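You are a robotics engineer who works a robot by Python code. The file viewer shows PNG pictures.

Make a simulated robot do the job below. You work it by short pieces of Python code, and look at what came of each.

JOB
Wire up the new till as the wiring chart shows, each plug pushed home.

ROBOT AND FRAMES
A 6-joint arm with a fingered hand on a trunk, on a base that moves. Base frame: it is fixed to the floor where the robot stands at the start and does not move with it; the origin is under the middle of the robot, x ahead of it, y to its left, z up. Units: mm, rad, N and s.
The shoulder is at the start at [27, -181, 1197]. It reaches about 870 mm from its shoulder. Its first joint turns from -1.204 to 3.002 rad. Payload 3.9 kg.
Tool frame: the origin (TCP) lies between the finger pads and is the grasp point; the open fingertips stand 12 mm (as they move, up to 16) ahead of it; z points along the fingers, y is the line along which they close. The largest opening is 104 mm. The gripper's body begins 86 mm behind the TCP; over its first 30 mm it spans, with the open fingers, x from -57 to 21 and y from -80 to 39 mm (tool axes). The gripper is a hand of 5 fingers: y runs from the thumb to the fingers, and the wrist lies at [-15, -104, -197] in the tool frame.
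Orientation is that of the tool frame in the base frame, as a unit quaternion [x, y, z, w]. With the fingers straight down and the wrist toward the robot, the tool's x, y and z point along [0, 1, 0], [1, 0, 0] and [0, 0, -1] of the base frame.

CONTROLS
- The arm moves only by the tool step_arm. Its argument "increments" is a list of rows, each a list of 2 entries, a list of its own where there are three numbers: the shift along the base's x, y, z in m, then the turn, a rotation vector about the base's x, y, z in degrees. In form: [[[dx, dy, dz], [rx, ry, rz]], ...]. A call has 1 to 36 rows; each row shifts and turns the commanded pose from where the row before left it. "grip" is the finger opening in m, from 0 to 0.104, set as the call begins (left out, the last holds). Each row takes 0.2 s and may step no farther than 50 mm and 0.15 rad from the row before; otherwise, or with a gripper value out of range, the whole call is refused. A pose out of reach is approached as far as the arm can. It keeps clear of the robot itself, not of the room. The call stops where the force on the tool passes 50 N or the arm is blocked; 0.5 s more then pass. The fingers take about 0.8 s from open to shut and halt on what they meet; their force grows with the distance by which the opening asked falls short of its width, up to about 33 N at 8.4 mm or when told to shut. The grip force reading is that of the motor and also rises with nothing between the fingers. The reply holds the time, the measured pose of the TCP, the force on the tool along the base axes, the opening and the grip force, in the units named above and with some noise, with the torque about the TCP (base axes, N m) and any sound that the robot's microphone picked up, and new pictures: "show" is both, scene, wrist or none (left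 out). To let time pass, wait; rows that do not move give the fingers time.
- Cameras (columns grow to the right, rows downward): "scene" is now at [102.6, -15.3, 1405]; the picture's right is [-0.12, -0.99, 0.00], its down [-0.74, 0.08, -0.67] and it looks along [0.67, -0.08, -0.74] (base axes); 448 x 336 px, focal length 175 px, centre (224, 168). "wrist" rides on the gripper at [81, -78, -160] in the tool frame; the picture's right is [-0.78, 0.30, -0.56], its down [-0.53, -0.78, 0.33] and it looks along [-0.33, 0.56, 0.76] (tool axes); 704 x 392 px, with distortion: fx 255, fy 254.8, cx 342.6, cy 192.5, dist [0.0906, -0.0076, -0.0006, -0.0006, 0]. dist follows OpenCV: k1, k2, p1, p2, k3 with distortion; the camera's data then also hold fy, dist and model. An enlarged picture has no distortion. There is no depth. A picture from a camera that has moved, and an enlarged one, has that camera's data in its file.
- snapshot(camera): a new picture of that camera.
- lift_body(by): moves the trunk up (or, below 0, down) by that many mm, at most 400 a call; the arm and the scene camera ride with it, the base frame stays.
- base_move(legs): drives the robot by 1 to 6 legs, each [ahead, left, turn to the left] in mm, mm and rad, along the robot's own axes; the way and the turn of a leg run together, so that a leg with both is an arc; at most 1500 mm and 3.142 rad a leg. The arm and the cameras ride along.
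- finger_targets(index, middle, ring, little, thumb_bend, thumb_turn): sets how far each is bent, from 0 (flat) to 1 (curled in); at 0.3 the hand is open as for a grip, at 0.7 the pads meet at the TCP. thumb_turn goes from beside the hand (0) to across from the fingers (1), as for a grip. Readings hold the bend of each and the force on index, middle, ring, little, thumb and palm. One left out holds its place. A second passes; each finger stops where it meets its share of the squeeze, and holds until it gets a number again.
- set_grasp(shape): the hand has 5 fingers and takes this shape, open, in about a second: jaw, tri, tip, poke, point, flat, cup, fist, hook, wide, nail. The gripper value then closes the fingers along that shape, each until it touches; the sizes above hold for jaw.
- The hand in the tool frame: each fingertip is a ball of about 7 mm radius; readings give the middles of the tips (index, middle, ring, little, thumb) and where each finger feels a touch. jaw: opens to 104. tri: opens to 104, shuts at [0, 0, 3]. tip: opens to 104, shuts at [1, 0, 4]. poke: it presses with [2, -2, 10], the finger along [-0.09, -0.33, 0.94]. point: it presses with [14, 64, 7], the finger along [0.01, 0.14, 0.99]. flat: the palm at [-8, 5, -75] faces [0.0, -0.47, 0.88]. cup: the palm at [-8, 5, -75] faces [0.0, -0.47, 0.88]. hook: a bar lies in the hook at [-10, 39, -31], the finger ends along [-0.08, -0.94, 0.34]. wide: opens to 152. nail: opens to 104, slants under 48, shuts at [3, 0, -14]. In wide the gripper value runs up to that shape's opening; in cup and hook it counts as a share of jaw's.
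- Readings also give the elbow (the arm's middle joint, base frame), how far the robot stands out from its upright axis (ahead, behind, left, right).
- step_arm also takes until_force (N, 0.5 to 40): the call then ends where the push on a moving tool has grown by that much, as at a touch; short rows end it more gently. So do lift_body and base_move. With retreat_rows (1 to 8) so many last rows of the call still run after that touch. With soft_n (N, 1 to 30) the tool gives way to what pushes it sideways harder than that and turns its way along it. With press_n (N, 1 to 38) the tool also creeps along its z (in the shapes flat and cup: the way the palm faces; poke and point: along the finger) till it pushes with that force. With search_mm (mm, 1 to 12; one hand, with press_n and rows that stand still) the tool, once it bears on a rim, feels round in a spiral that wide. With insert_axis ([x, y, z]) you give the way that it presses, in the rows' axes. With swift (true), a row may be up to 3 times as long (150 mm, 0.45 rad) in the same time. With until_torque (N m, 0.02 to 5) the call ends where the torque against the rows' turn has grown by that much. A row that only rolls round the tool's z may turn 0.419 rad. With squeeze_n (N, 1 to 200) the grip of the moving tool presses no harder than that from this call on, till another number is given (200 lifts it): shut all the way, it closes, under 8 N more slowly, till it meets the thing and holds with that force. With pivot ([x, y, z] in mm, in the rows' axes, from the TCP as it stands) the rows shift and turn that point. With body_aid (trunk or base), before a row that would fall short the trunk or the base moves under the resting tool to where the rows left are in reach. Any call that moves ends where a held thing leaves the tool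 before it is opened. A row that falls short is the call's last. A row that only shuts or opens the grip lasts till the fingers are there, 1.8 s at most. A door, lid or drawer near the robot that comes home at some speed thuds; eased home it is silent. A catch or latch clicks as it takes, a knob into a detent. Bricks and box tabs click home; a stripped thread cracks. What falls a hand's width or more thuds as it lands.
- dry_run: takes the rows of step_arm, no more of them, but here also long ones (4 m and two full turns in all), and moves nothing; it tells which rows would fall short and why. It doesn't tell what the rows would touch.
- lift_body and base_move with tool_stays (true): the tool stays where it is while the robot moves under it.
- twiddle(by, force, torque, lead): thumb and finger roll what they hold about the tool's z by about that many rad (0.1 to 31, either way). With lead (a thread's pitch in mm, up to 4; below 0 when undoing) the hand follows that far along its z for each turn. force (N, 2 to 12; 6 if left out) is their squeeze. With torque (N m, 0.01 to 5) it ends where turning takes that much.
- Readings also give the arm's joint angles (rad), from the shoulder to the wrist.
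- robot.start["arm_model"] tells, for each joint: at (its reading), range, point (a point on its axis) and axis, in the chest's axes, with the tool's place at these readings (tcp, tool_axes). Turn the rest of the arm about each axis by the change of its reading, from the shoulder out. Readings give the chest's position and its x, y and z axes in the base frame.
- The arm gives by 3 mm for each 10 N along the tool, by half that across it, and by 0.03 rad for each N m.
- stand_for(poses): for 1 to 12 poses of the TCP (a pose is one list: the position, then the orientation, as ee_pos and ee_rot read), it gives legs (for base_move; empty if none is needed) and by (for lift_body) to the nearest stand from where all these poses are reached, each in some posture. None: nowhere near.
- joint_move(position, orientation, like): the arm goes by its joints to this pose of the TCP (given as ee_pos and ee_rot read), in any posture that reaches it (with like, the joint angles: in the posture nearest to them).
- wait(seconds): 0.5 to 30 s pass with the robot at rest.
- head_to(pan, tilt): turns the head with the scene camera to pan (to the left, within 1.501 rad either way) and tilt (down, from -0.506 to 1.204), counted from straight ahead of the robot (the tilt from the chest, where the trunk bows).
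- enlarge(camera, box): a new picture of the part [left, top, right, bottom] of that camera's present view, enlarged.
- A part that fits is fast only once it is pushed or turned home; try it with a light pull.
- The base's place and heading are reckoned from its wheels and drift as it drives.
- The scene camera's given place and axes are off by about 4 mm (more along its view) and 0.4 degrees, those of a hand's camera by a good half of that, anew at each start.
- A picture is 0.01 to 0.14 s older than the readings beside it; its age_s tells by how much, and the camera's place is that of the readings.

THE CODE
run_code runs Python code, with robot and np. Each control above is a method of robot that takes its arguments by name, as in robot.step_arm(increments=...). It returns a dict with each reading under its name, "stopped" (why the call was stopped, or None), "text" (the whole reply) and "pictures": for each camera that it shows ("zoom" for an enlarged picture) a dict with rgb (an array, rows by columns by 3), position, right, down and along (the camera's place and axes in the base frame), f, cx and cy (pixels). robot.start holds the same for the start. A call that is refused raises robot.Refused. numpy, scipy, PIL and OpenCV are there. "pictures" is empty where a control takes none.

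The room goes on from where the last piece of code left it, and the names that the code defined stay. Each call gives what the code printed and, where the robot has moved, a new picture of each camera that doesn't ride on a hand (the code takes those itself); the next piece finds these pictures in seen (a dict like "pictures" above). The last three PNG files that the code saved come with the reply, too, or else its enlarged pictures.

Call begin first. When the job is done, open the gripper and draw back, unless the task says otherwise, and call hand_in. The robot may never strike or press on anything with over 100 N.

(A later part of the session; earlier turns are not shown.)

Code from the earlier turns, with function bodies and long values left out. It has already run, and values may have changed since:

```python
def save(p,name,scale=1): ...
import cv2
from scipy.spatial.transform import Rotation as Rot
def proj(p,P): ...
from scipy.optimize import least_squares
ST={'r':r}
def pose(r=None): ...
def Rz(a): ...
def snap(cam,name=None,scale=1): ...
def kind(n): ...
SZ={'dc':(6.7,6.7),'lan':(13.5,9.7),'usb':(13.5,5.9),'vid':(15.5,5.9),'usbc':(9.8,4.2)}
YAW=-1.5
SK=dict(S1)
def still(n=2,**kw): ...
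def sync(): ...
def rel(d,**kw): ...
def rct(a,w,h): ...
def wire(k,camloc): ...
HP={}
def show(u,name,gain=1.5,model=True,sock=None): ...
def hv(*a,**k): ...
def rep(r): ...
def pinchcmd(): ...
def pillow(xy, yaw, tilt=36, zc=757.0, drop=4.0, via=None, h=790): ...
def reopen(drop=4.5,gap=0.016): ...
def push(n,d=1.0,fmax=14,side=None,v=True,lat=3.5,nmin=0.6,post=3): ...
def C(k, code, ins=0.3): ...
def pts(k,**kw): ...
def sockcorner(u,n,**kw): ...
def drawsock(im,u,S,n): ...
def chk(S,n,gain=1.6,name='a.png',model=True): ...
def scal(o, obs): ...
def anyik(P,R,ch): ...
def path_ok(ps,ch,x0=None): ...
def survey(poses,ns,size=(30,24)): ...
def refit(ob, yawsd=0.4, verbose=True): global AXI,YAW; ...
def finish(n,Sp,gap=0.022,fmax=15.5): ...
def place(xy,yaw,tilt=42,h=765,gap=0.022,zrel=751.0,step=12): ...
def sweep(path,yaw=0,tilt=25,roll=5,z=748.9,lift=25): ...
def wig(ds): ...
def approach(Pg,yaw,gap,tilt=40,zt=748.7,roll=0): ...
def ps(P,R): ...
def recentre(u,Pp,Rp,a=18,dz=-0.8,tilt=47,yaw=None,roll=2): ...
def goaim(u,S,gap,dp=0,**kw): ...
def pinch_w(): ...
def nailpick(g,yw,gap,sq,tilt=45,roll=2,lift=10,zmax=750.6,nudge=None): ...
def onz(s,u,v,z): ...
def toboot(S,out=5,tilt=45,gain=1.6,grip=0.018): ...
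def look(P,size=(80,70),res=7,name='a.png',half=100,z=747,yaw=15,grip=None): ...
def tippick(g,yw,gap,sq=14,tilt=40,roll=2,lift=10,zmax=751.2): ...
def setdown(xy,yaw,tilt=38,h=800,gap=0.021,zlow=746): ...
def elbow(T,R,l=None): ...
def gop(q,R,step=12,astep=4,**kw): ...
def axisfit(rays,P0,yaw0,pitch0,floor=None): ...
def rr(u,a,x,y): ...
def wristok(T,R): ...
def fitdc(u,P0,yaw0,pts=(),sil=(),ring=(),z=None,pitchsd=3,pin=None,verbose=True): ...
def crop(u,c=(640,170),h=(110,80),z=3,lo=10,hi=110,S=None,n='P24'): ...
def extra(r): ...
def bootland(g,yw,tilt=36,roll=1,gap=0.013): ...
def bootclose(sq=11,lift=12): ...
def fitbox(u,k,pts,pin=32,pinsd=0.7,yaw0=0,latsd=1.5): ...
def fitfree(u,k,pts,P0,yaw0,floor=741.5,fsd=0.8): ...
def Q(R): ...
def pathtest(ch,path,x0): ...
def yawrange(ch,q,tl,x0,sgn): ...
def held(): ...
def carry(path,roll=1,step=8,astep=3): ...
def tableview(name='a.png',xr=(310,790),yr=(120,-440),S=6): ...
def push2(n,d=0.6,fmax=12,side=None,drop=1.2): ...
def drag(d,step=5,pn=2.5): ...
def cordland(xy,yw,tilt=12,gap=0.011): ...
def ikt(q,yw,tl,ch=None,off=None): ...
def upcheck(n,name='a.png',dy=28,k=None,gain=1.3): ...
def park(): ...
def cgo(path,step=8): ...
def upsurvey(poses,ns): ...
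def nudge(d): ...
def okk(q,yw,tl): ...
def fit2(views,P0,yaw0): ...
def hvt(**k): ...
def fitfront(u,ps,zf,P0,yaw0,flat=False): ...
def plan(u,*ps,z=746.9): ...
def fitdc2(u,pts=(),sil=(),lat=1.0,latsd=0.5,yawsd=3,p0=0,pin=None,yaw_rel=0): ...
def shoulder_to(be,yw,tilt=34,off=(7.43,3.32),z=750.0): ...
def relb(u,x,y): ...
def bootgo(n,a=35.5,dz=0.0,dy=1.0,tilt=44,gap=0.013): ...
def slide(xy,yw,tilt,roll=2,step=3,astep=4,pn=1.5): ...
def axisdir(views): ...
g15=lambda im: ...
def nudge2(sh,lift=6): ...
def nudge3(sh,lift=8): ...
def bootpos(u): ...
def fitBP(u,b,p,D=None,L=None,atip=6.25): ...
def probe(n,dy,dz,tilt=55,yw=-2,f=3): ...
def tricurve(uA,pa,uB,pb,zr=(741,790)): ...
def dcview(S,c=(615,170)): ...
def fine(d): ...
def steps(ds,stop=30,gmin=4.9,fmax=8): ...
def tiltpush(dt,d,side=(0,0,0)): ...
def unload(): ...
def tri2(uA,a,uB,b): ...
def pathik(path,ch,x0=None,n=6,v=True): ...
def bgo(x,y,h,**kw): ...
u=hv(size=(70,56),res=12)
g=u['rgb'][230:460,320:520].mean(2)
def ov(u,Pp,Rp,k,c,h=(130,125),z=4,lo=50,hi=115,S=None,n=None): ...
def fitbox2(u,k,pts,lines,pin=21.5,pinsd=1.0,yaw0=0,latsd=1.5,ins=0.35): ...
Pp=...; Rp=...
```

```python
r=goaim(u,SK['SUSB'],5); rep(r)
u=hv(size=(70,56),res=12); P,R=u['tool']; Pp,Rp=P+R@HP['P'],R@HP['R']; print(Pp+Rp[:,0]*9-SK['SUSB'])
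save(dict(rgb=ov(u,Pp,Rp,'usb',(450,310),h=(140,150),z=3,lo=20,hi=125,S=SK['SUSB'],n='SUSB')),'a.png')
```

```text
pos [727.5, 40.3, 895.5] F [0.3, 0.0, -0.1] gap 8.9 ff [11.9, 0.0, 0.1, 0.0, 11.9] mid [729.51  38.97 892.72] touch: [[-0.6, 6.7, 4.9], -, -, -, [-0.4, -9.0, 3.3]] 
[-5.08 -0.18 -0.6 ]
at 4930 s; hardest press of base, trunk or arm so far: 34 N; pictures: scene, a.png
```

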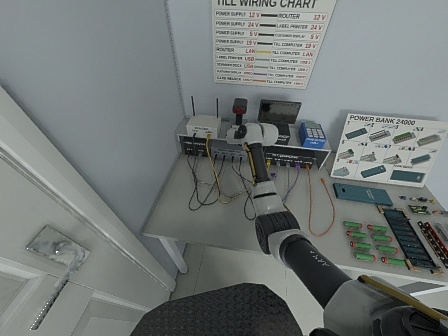

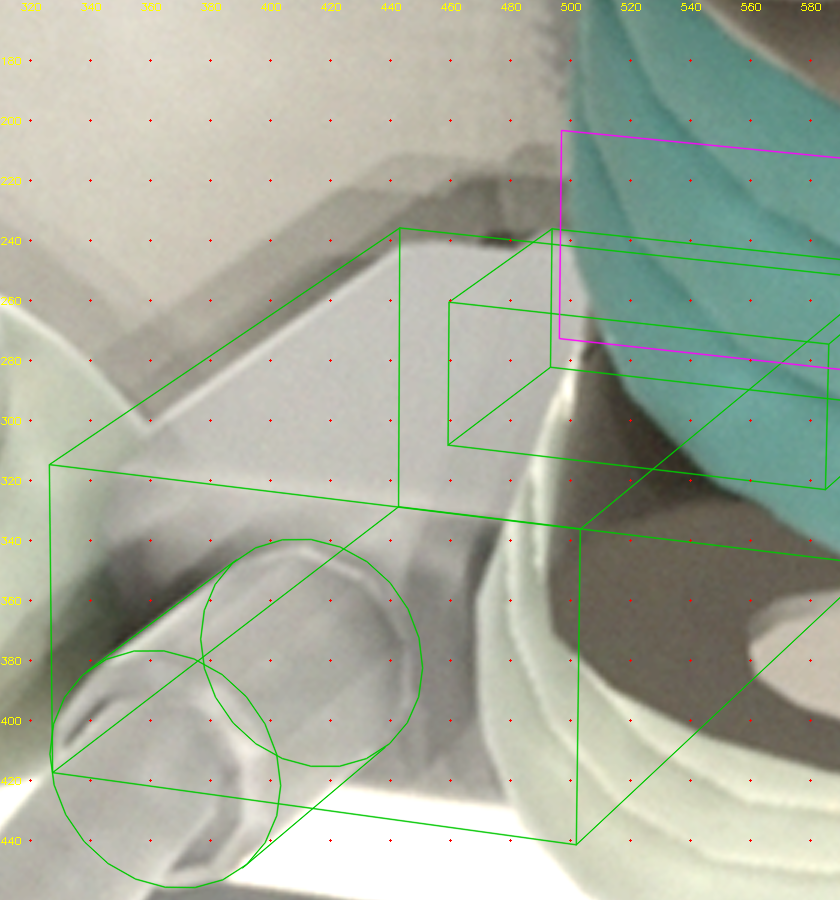

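```python
rel([0,-7,-1.5],step=3); u=hv(size=(70,56),res=12); P,R=u['tool']; Pp,Rp=P+R@HP['P'],R@HP['R']; print(Pp+Rp[:,0]*9-SK['SUSB'])
save(dict(rgb=ov(u,Pp,Rp,'usb',(450,240),h=(110,100),z=4,lo=20,hi=135,S=SK['SUSB'],n='SUSB')),'a.png')
```

```text
[-5.51 -6.42 -2.37]
at 4932 s; hardest press of base, trunk or arm so far: 34 N; pictures: scene, a.png
```

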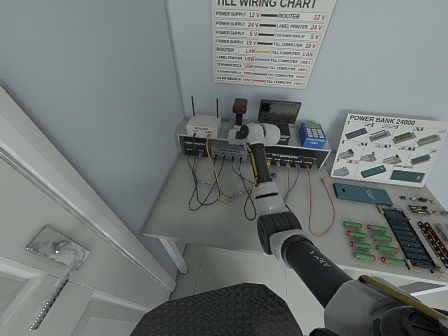

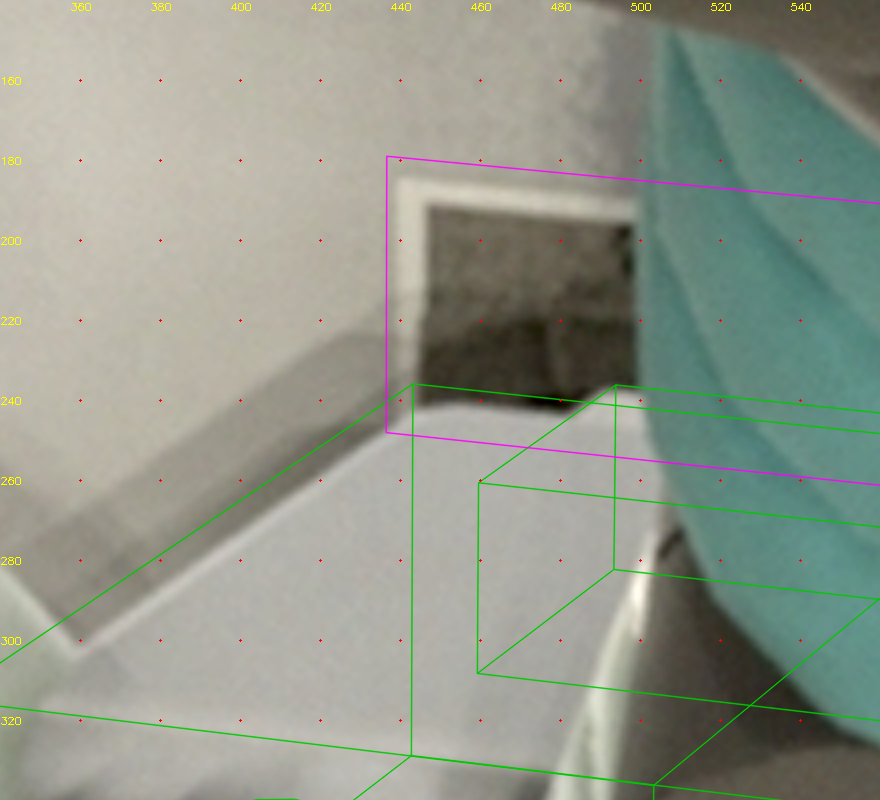

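```python
S=sockcorner(u,'SUSB',tl=(439,184.5))
r=goaim(u,S+[0,0,0.3],3); rep(r)
P,R=pose(); print('tip rel',P+R@(HP['P']+HP['R']@[9,0,0])-S)
r=still(3,grip=0.0,squeeze_n=16)
sn=push(8,d=1.0,fmax=7); P,R=pose(); print('tip rel',P+R@(HP['P']+HP['R']@[9,0,0])-S)
u=hv(size=(70,56),res=12); P,R=u['tool']; Pp,Rp=P+R@HP['P'],R@HP['R']
save(dict(rgb=ov(u,Pp,Rp,'usb',(450,310),h=(140,150),z=3,lo=20,hi=125,S=S,n='SUSB')),'a.png')
```

```text
socket [[ 0.   -0.32 -0.54]]
pos [729.1, 39.3, 895.3] F [-0.2, 0.3, -0.5] gap 8.9 ff [11.9, 0.0, 0.0, 0.0, 11.9] mid [731.12  37.99 892.51] touch: [[-0.4, 7.3, 4.1], -, -, -, [0.0, -9.1, 3.6]] 
tip rel [-3.68 -0.15 -1.  ]
1: x731 F(0.2 -0.5 -0.6) N16/16 | 2: x731 F(0.1 0.0 0.1) N15/16 | 3: x732 F(-1.7 -0.0 -0.2) N16/16 | 4: x734 F(-2.3 -0.1 -0.2) N16/16 | 5: x734 F(-2.9 0.2 -0.2) N16/16 | 6: x734 F(-4.9 0.5 -0.2) N17/17 | 7: x735 F(-5.6 -0.1 -0.5) N16/17 | 8: x736 F(-7.0 0.0 -0.4) N17/17
tip rel [ 3.62  0.89 -0.79]
at 4942 s; hardest press of base, trunk or arm so far: 34 N; pictures: scene, a.png
```

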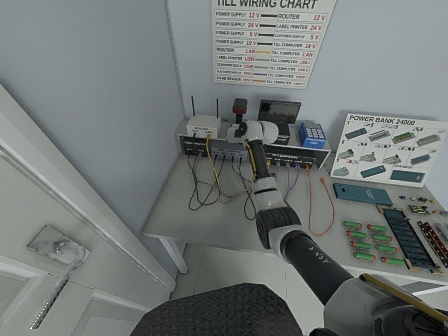

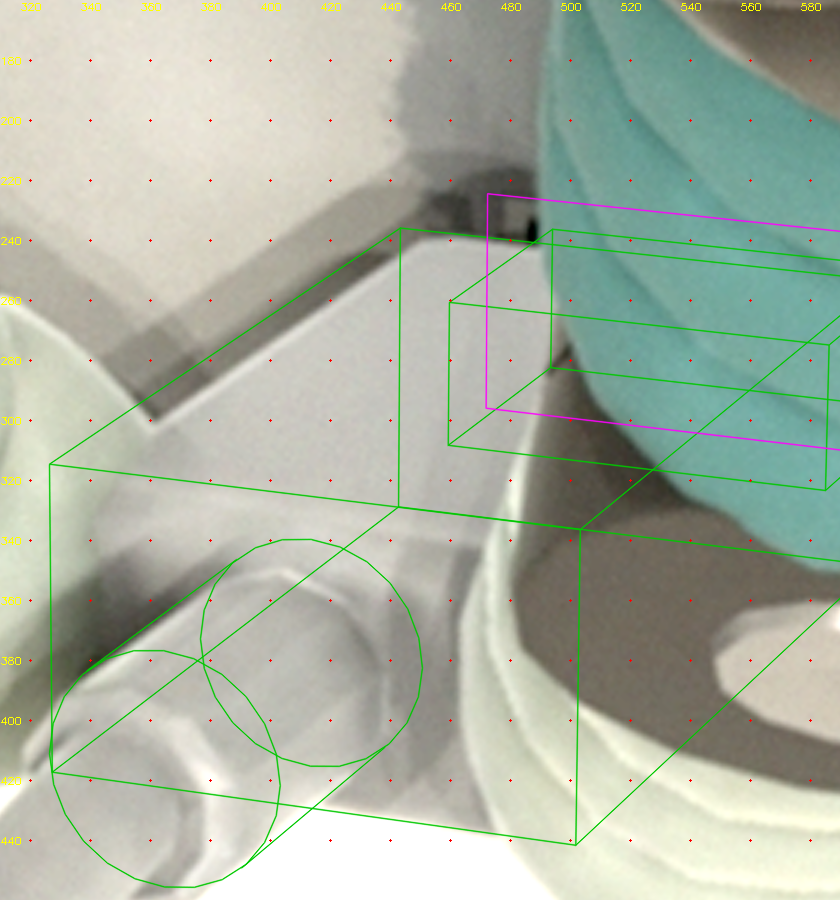

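```python
push(3,d=-1.5,fmax=30,nmin=0); P,R=pose(); print('tip rel',P+R@(HP['P']+HP['R']@[9,0,0])-S)
u=hv(size=(70,56),res=12); P,R=u['tool']; Pp,Rp=P+R@HP['P'],R@HP['R']
save(dict(rgb=ov(u,Pp,Rp,'usb',(430,320),h=(120,135),z=4,lo=10,hi=115,S=S,n='SUSB')),'a.png')
```

```text
1: x736 F(-4.4 -0.5 -0.4) N16/17 | 2: x735 F(-2.4 -0.5 -0.1) N16/17 | 3: x735 F(0.3 -1.1 -0.3) N15/16
tip rel [ 2.02 -1.01 -0.44]
at 4945 s; hardest press of base, trunk or arm so far: 34 N; pictures: scene, a.png
```

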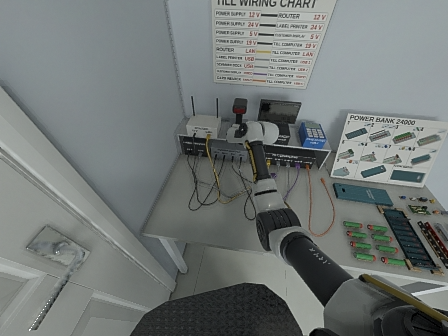

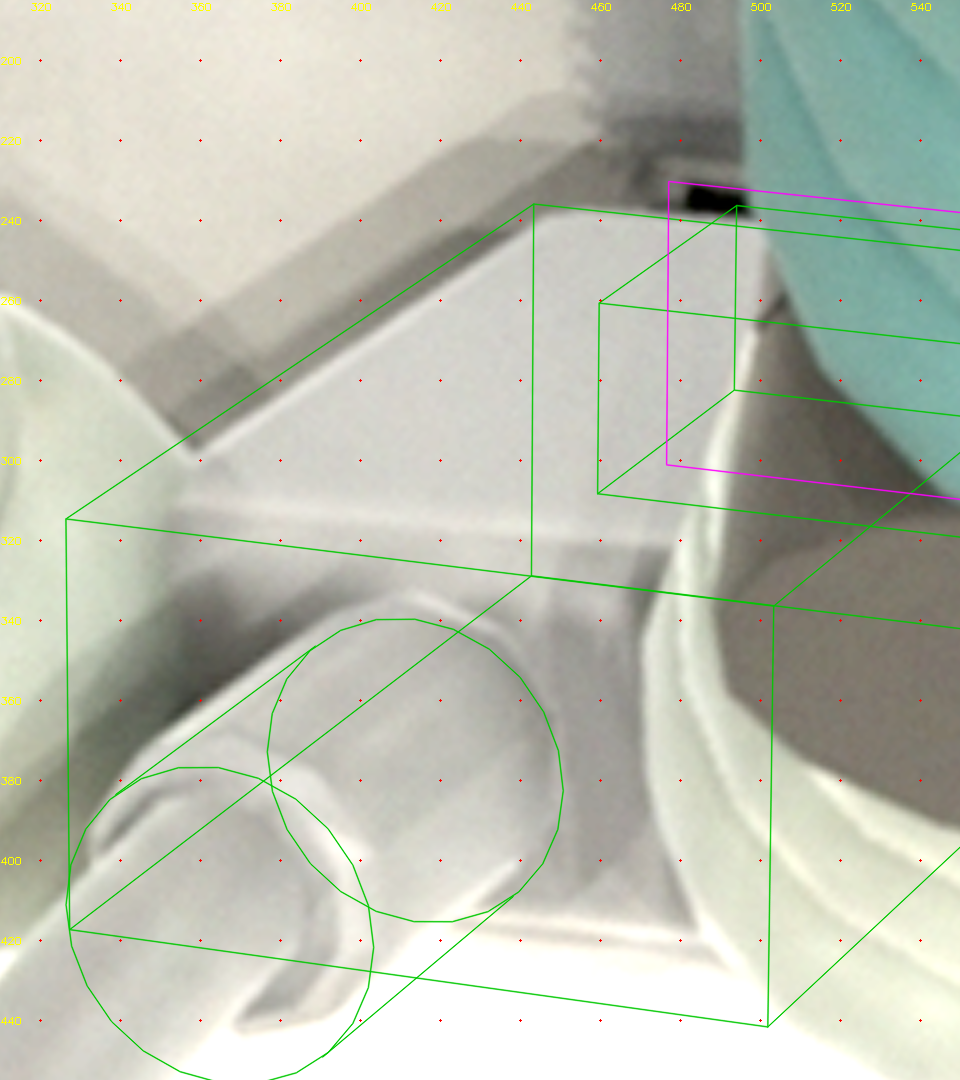

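```python
r=still(3,grip=0.0,squeeze_n=20)
sn=push(12,d=1.0,fmax=13); P,R=pose(); print(sn,'tip rel',P+R@(HP['P']+HP['R']@[9,0,0])-S)
u=hv(size=(70,56),res=12); P,R=u['tool']; Pp,Rp=P+R@HP['P'],R@HP['R']
save(dict(rgb=ov(u,Pp,Rp,'usb',(430,320),h=(120,135),z=4,lo=10,hi=115,S=S,n='SUSB')),'a.png')
```

```text
1: x735 F(1.2 -2.1 0.3) N18/20 | 2: x735 F(0.9 -1.1 0.3) N19/20 | 3: x735 F(-0.2 -0.7 -0.0) N19/20 | 4: x737 F(-2.4 -0.7 -0.3) N20/20 | 5: x737 F(-4.6 -0.2 -0.1) N20/20 | 6: x737 F(-5.5 1.2 -0.1) N21/21 | 7: x737 F(-7.5 1.3 -0.3) N22/22 | 8: x737 F(-8.3 0.8 -0.9) N22/22 | 9: x739 F(-9.0 -0.5 -0.0) N20/21 | 10: x739 F(-11.1 -0.4 0.5) N20/21 | 11: x740 F(-10.0 0.0 0.1) N22/22 | 12: x741 F(-9.9 0.9 -0.2) N22/22
False tip rel [ 8.51  1.52 -2.13]
at 4958 s; hardest press of base, trunk or arm so far: 34 N; pictures: scene, a.png
```

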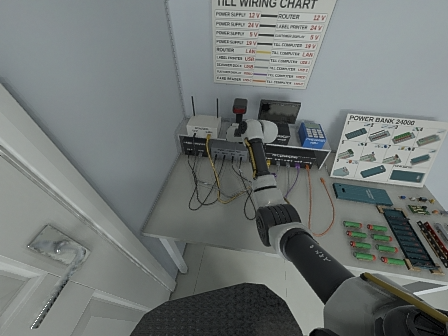

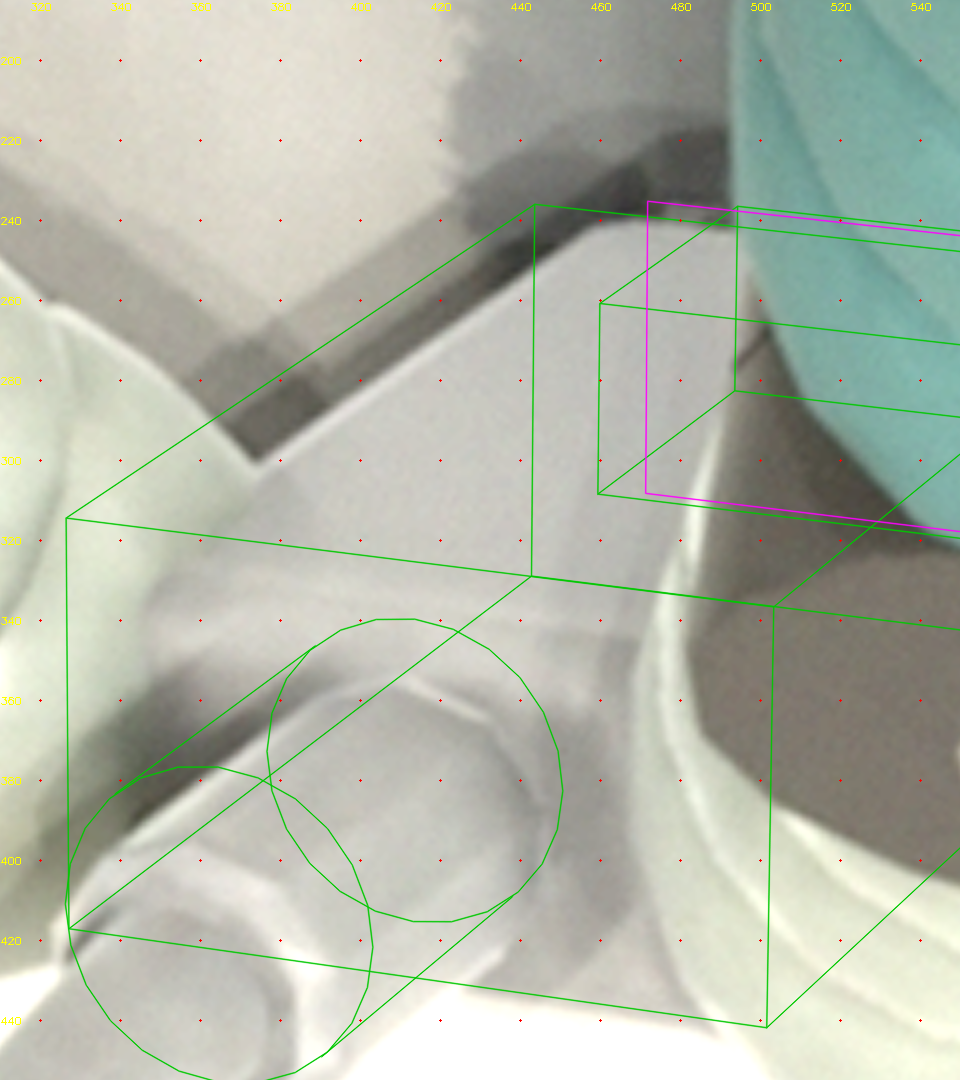

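```python
fine([0,0.3,0.8]); fine([0,0,0.8])
u=hv(size=(70,56),res=12); P,R=u['tool']; Pp,Rp=P+R@HP['P'],R@HP['R']
save(dict(rgb=ov(u,Pp,Rp,'usb',(430,320),h=(120,135),z=4,lo=10,hi=115,S=S,n='SUSB')),'a.png')
```

```text
F [-8.54, 0.3, -0.39] [20.9, 0.0, 0.0, 0.0, 21.6] 8.3 
F [-6.97, 0.65, -0.89] [21.0, 0.0, 0.1, 0.0, 21.1] 8.3
at 4961 s; hardest press of base, trunk or arm so far: 34 N; pictures: scene, a.png
```

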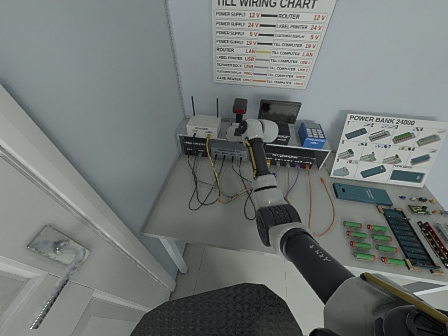

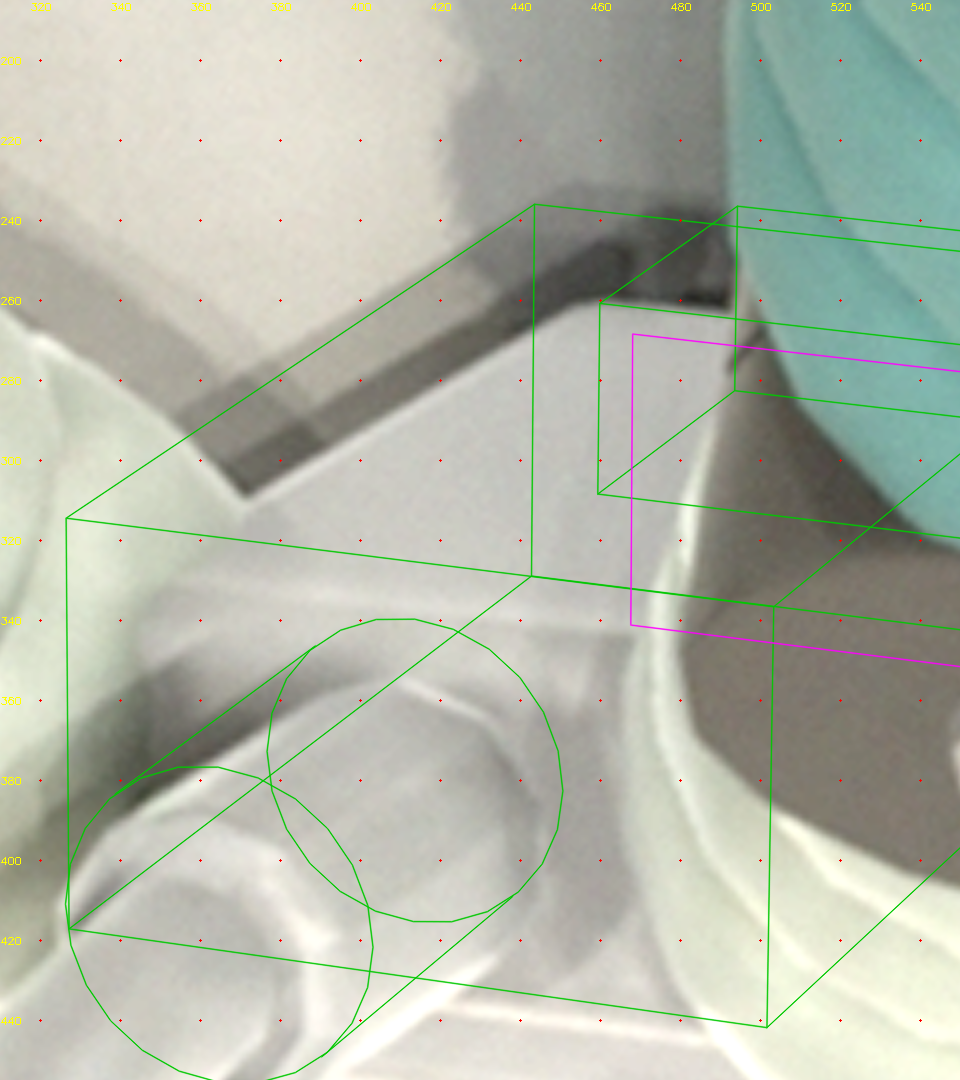

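```python
sn=push(7,d=0.9,fmax=13); P,R=pose(); print(sn,'tip rel',P+R@(HP['P']+HP['R']@[9,0,0])-S, pinch_w()-S)
u=hv(size=(70,56),res=12); P,R=u['tool']; Pp,Rp=P+R@HP['P'],R@HP['R']
save(dict(rgb=ov(u,Pp,Rp,'usb',(430,320),h=(120,135),z=4,lo=10,hi=115,S=S,n='SUSB')),'a.png')
```

```text
1: x742 F(-9.2 0.7 -0.2) N21/21 ['heard: snap'] | 2: x742 F(-8.7 0.4 -0.6) N21/21 | 3: x744 F(-9.8 0.8 -0.1) N21/21 | 4: x744 F(-10.9 0.4 0.1) N21/22 | 5: x744 F(-12.2 -0.2 0.2) N20/22
True tip rel [11.41  1.05  1.3 ] [-20.41   2.83   1.07]
at 4966 s; hardest press of base, trunk or arm so far: 34 N; pictures: scene, a.png
```

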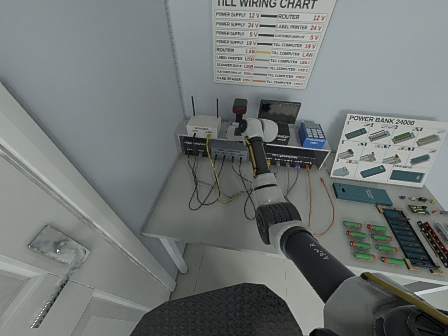

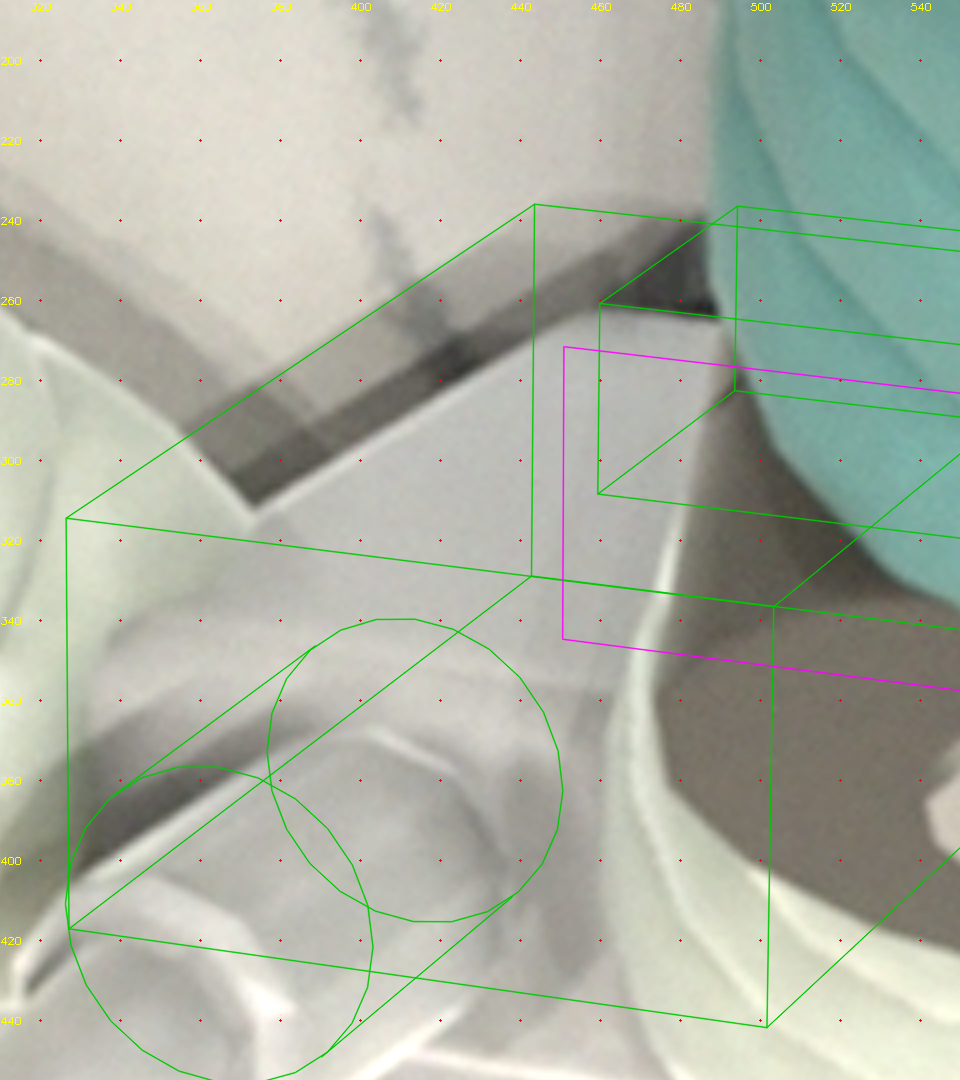

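```python
push(2,d=-1.6,fmax=30,nmin=0); unload() if ST['r']['mean force'][0]<-2.5 else None
r=still(5,grip=0.024); rep(r); sync(); rel([-3,0,6],step=3); rel([-12,0,25],step=10)
im=upcheck('SUSB',None,k='usb'); p=snap('wrist','c.png',2); save(dict(rgb=im),'a.png')
```

```text
1: x744 F(-9.7 0.2 0.5) N20/21 | 2: x744 F(-7.7 0.2 -0.2) N20/21
unloaded [0.94, -0.76, -0.94]
pos [740.7, 41.2, 898.2] F [0.67, -0.43, -0.28] gap 24.1 ff [0.1, 0.0, 0.1, 0.0, 0.0] mid [742.93  40.97 895.57]
at 4977 s; hardest press of base, trunk or arm so far: 34 N; pictures: scene, c.png, a.png
```

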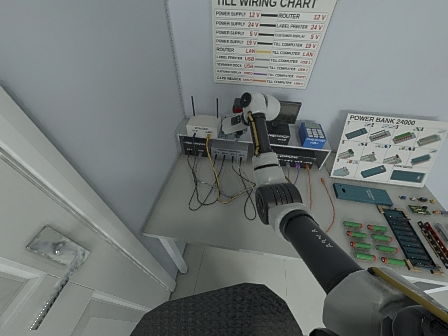

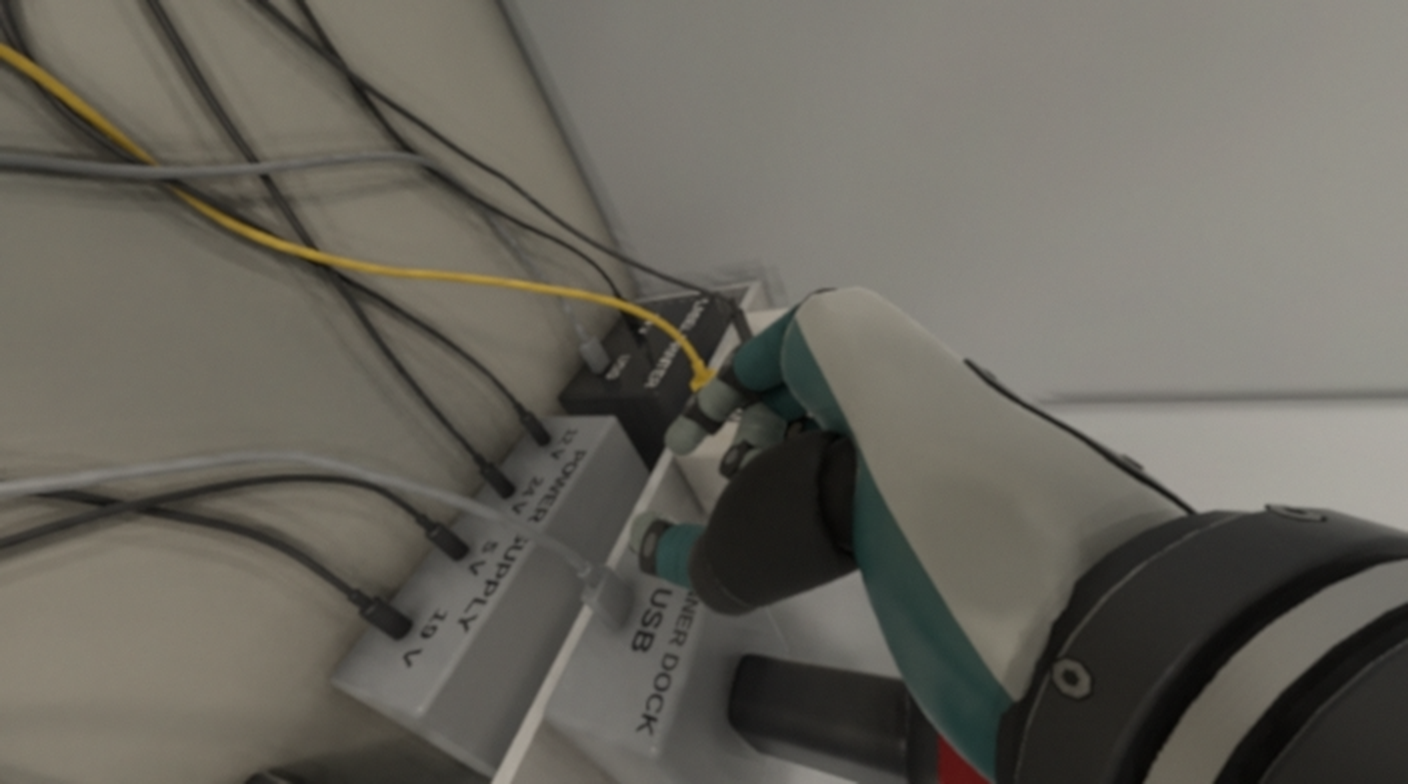

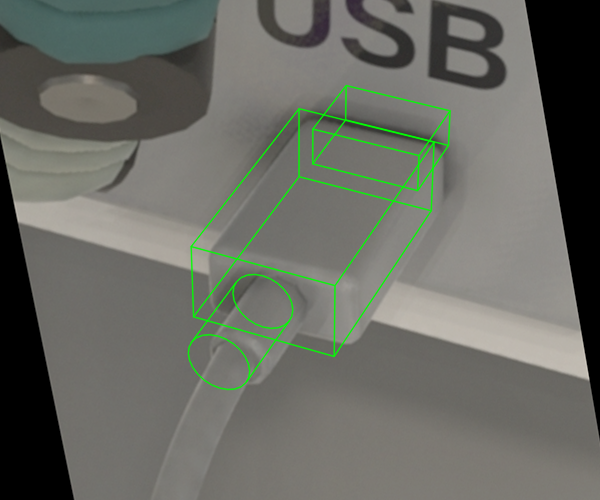

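```python
DONE16=True
ok=cgo([((680,40,985),0,28),((670,-130,985),-5,25),((670,-260,950),0,22)],step=25)
tableview('b.png'); p=snap('wrist','c.png',2)
```

```text
(680, 40, 985) [0.1, -0.4, 0.4] 
(670, -130, 985) [-1.0, -0.4, 0.4] 
(670, -260, 950) [-1.0, 0.9, -0.2]
at 4982 s; hardest press of base, trunk or arm so far: 34 N; pictures: scene, b.png, c.png
```

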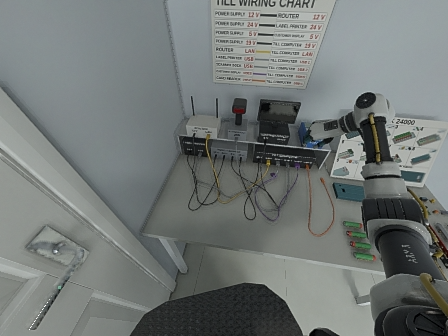

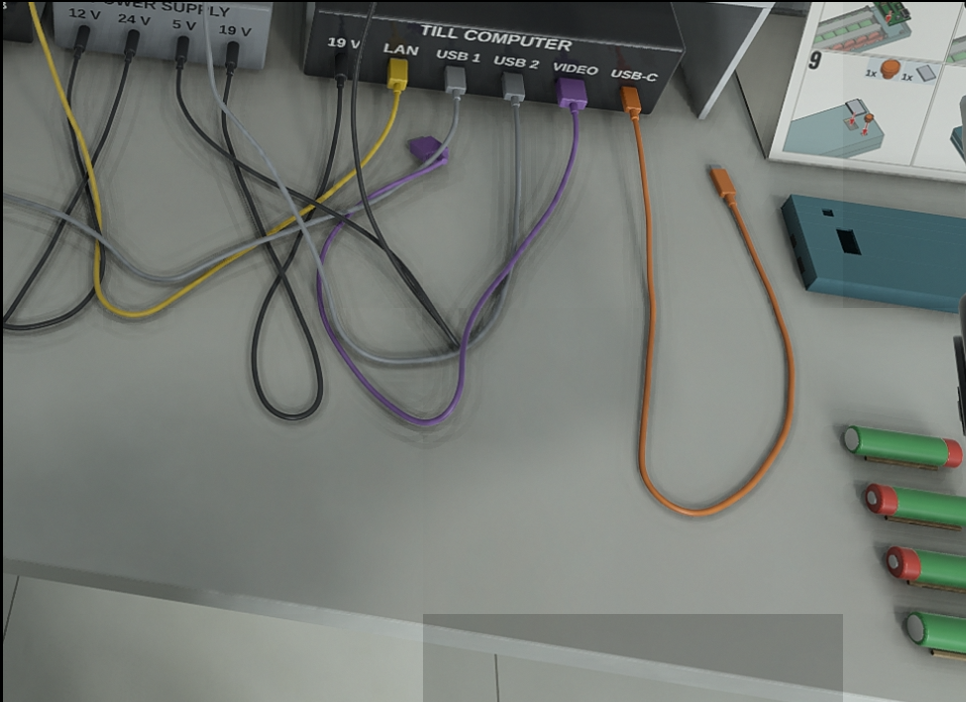

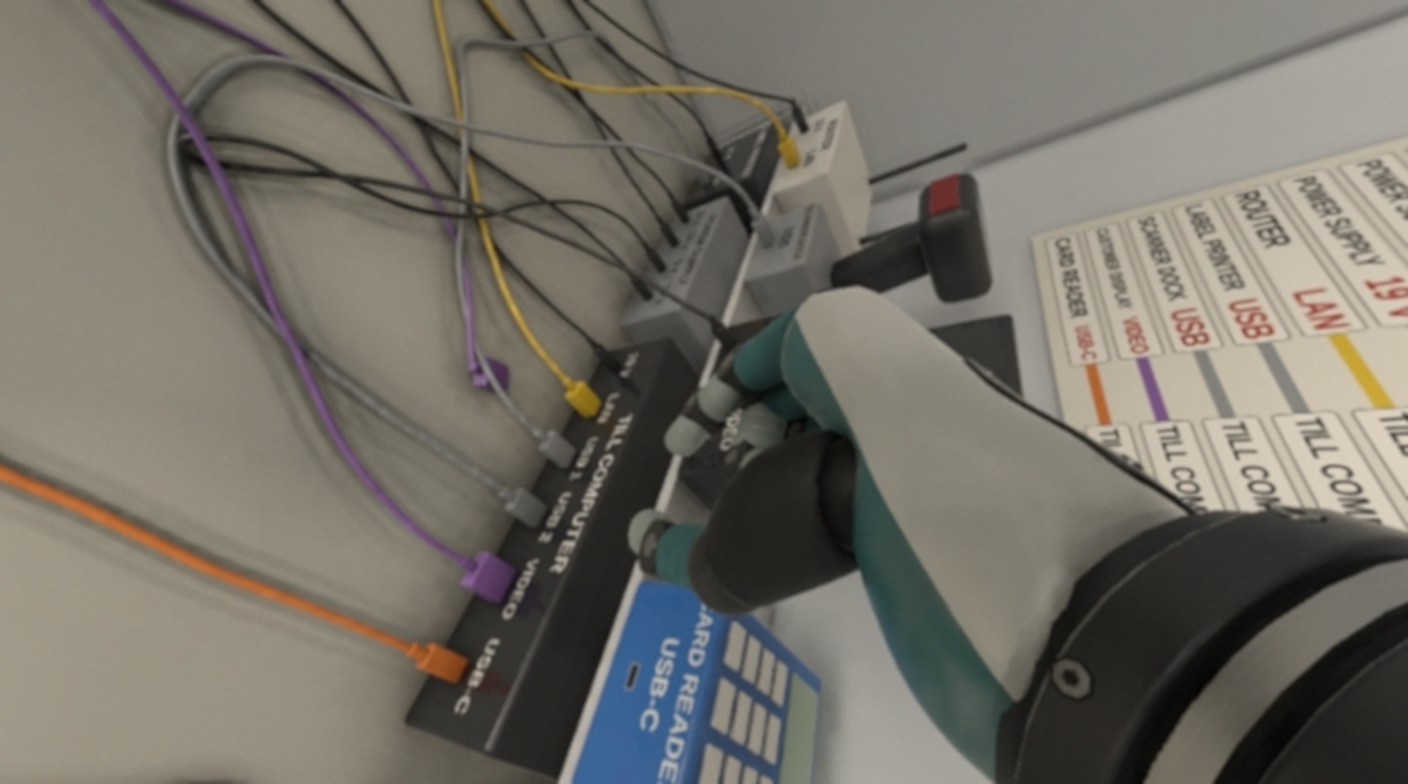

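```python
ok=cgo([((640,-240,880),-20,18),((650,-205,835),-45,12)],step=20)
uA=hv(size=(130,100),res=8,at=[650,-145,755],half=110); show(uA,'a.png',model=False)
ok=cgo([((665,-200,825),-10,15)],step=15)
uB=hv(size=(130,100),res=8,at=[650,-145,755],half=110); show(uB,'b.png',model=False); p=snap('wrist','c.png',2)
```

```text
(640, -240, 880) [0.1, 1.4, -0.2] 
(650, -205, 835) [-0.2, -0.7, 0.3] 
(665, -200, 825) [0.8, 0.1, -0.1]
at 4990 s; hardest press of base, trunk or arm so far: 34 N; pictures: scene, a.png, b.png, c.png
```

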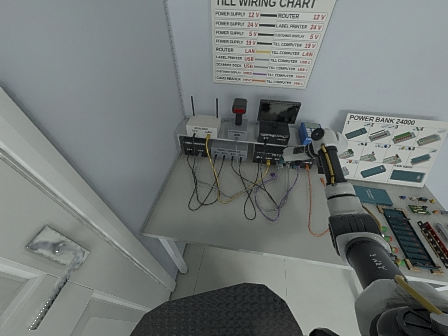

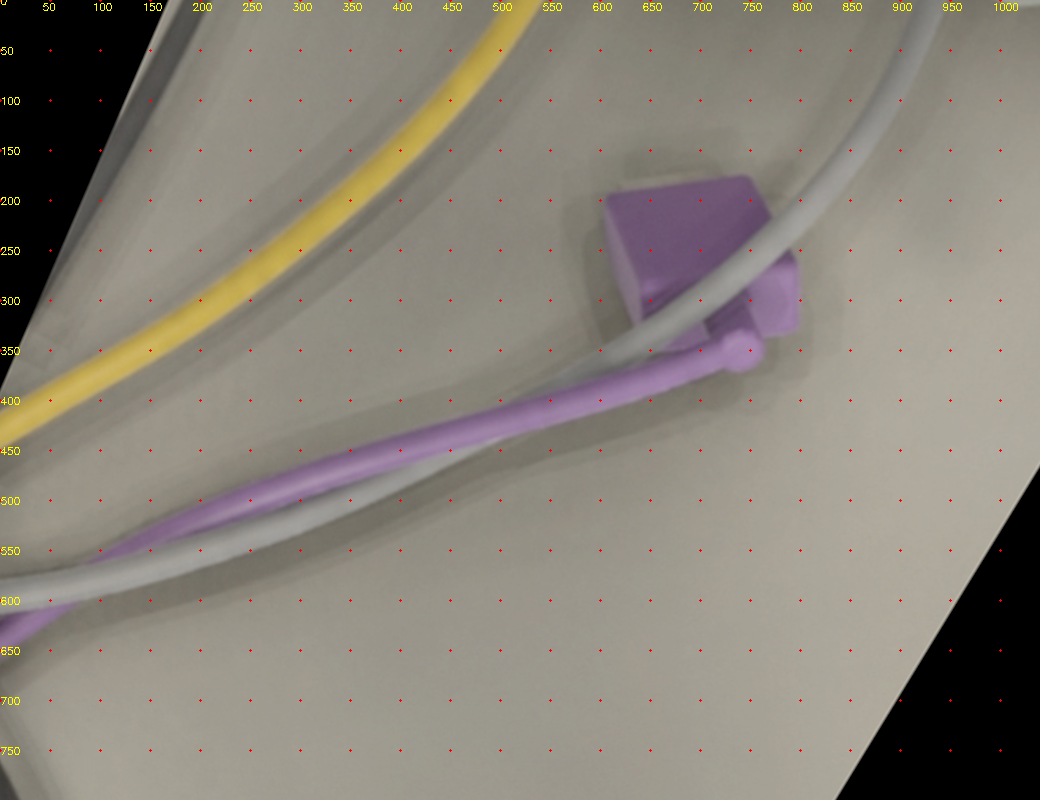

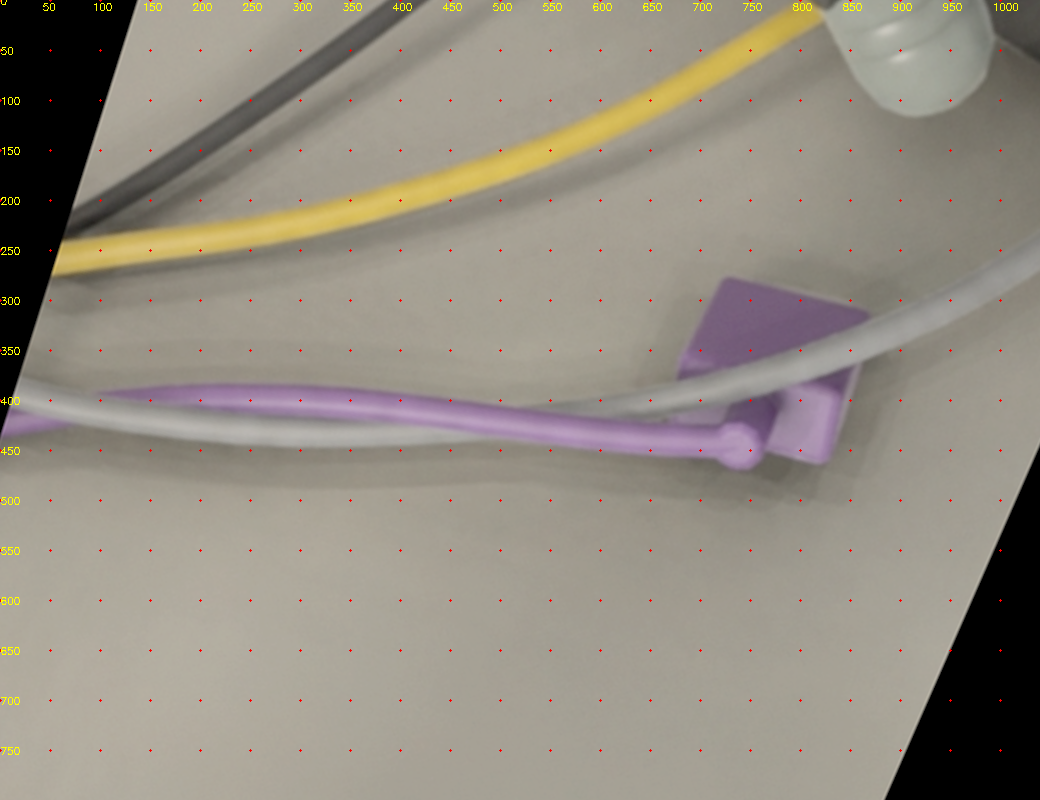

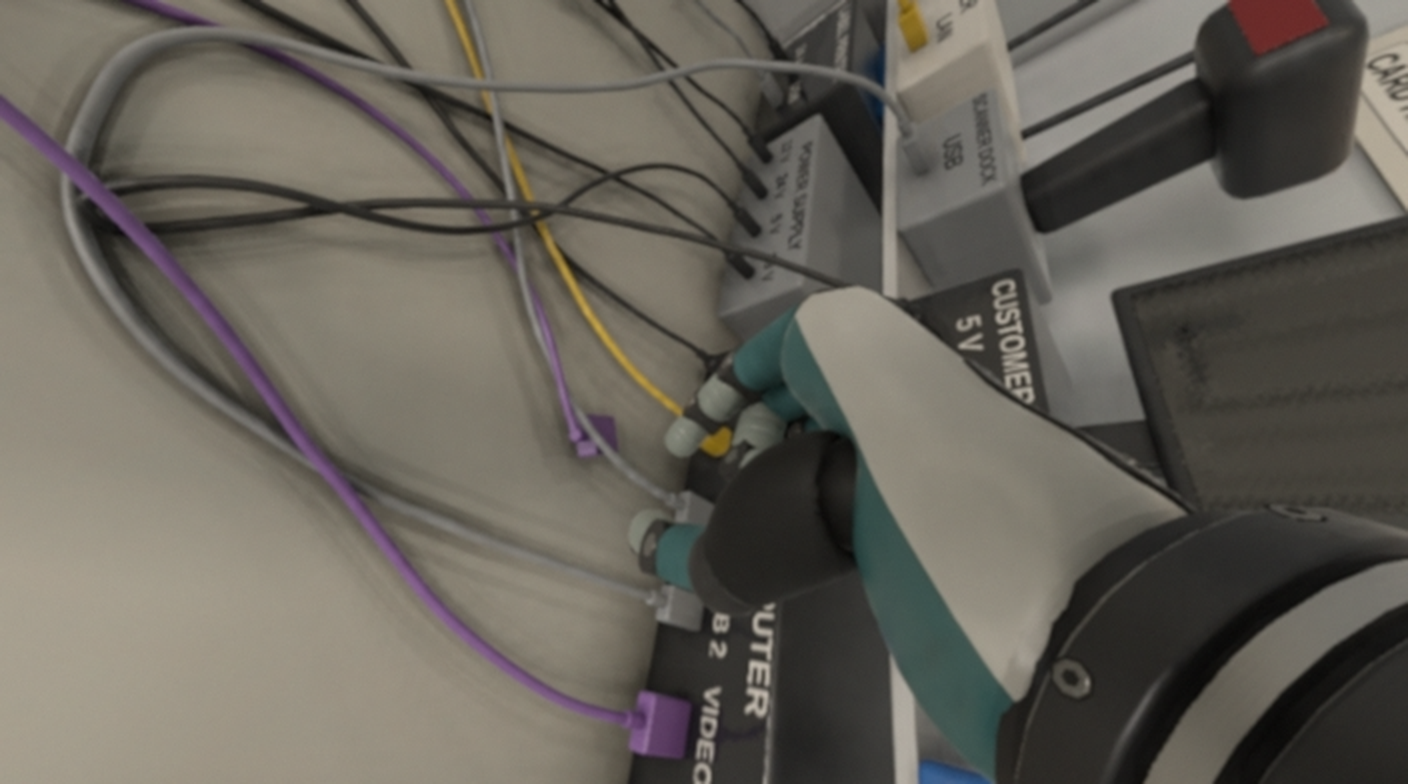

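```python
print('boot end',tri2(uA,(742,350),uB,(742,447)))
print('ftl',tri2(uA,(607,196),uB,(726,279)),'ftr',tri2(uA,(749,177),uB,(869,313)),'rbr',tri2(uA,(797,330),uB,(824,462)))
pb=[(0,425),(100,402),(200,396),(300,397),(400,406),(500,420),(600,434),(700,443),(742,447)]
Xp=tricurve(uA,[(200,520),(300,482),(400,452),(500,422),(600,393),(680,368)],uB,pb)
ab=[(0,388),(100,411),(200,427),(300,432),(400,432),(500,424),(600,412),(700,393),(800,360),(900,322),(1000,272)]
print(); Xa=tricurve(uA,[(0,597),(100,580),(200,552),(300,517),(400,475),(620,350),(700,297),(780,230),(850,150)],uB,ab)
```

```text
boot end (array([ 663.4, -170.2,  756.6]), 1.0)
ftl (array([ 689.3, -146.1,  747.8]), 1.1) ftr (array([ 697.4, -164.2,  748.6]), 1.0) rbr (array([ 673.4, -176. ,  749.3]), 1.1)
(200, 520) [ 628.4 -109.1  743.5] 0.2
(300, 482) [ 635.4 -120.4  747. ] 0.5
(400, 452) [ 642.  -131.6  749. ] 0.4
(500, 422) [ 651.  -142.1  747. ] 0.7
(600, 393) [ 659.2 -153.2  746.5] 0.5
(680, 368) [ 664.5 -162.5  748.5] 0.1

(0, 597) [612.3 -88.1 741. ] 3.2
(100, 580) [617.8 -99.4 741.5] 1.4
(200, 552) [ 625.3 -109.9  741. ] 2.8
(300, 517) [ 633.2 -120.7  742. ] 0.4
(400, 475) [ 641.8 -131.4  743.5] 0.6
(620, 350) [ 663.8 -154.6  750.5] 0.5
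(700, 297) [ 670.9 -163.1  756. ] 0.5
(780, 230) [ 679.7 -171.1  762. ] 0.6
(850, 150) [ 692.6 -177.2  765. ] 0.4
at 4990 s; hardest press of base, trunk or arm so far: 34 N; pictures: none, as the robot has not moved
```

```python
ok=cgo([((645,-185,815),-50,8),((648,-165,795),-70,6)],step=12); still(3,grip=0.014)
uC=hv(size=(110,80),res=9,at=[650,-150,753],half=100); show(uC,'a.png',model=False); p=snap('wrist','c.png',2); tableview('b.png')
```

```text
(645, -185, 815) [-0.1, 0.2, -0.5] 
(648, -165, 795) [0.6, -0.2, 0.0]
at 4997 s; hardest press of base, trunk or arm so far: 34 N; pictures: scene, a.png, c.png, b.png
```

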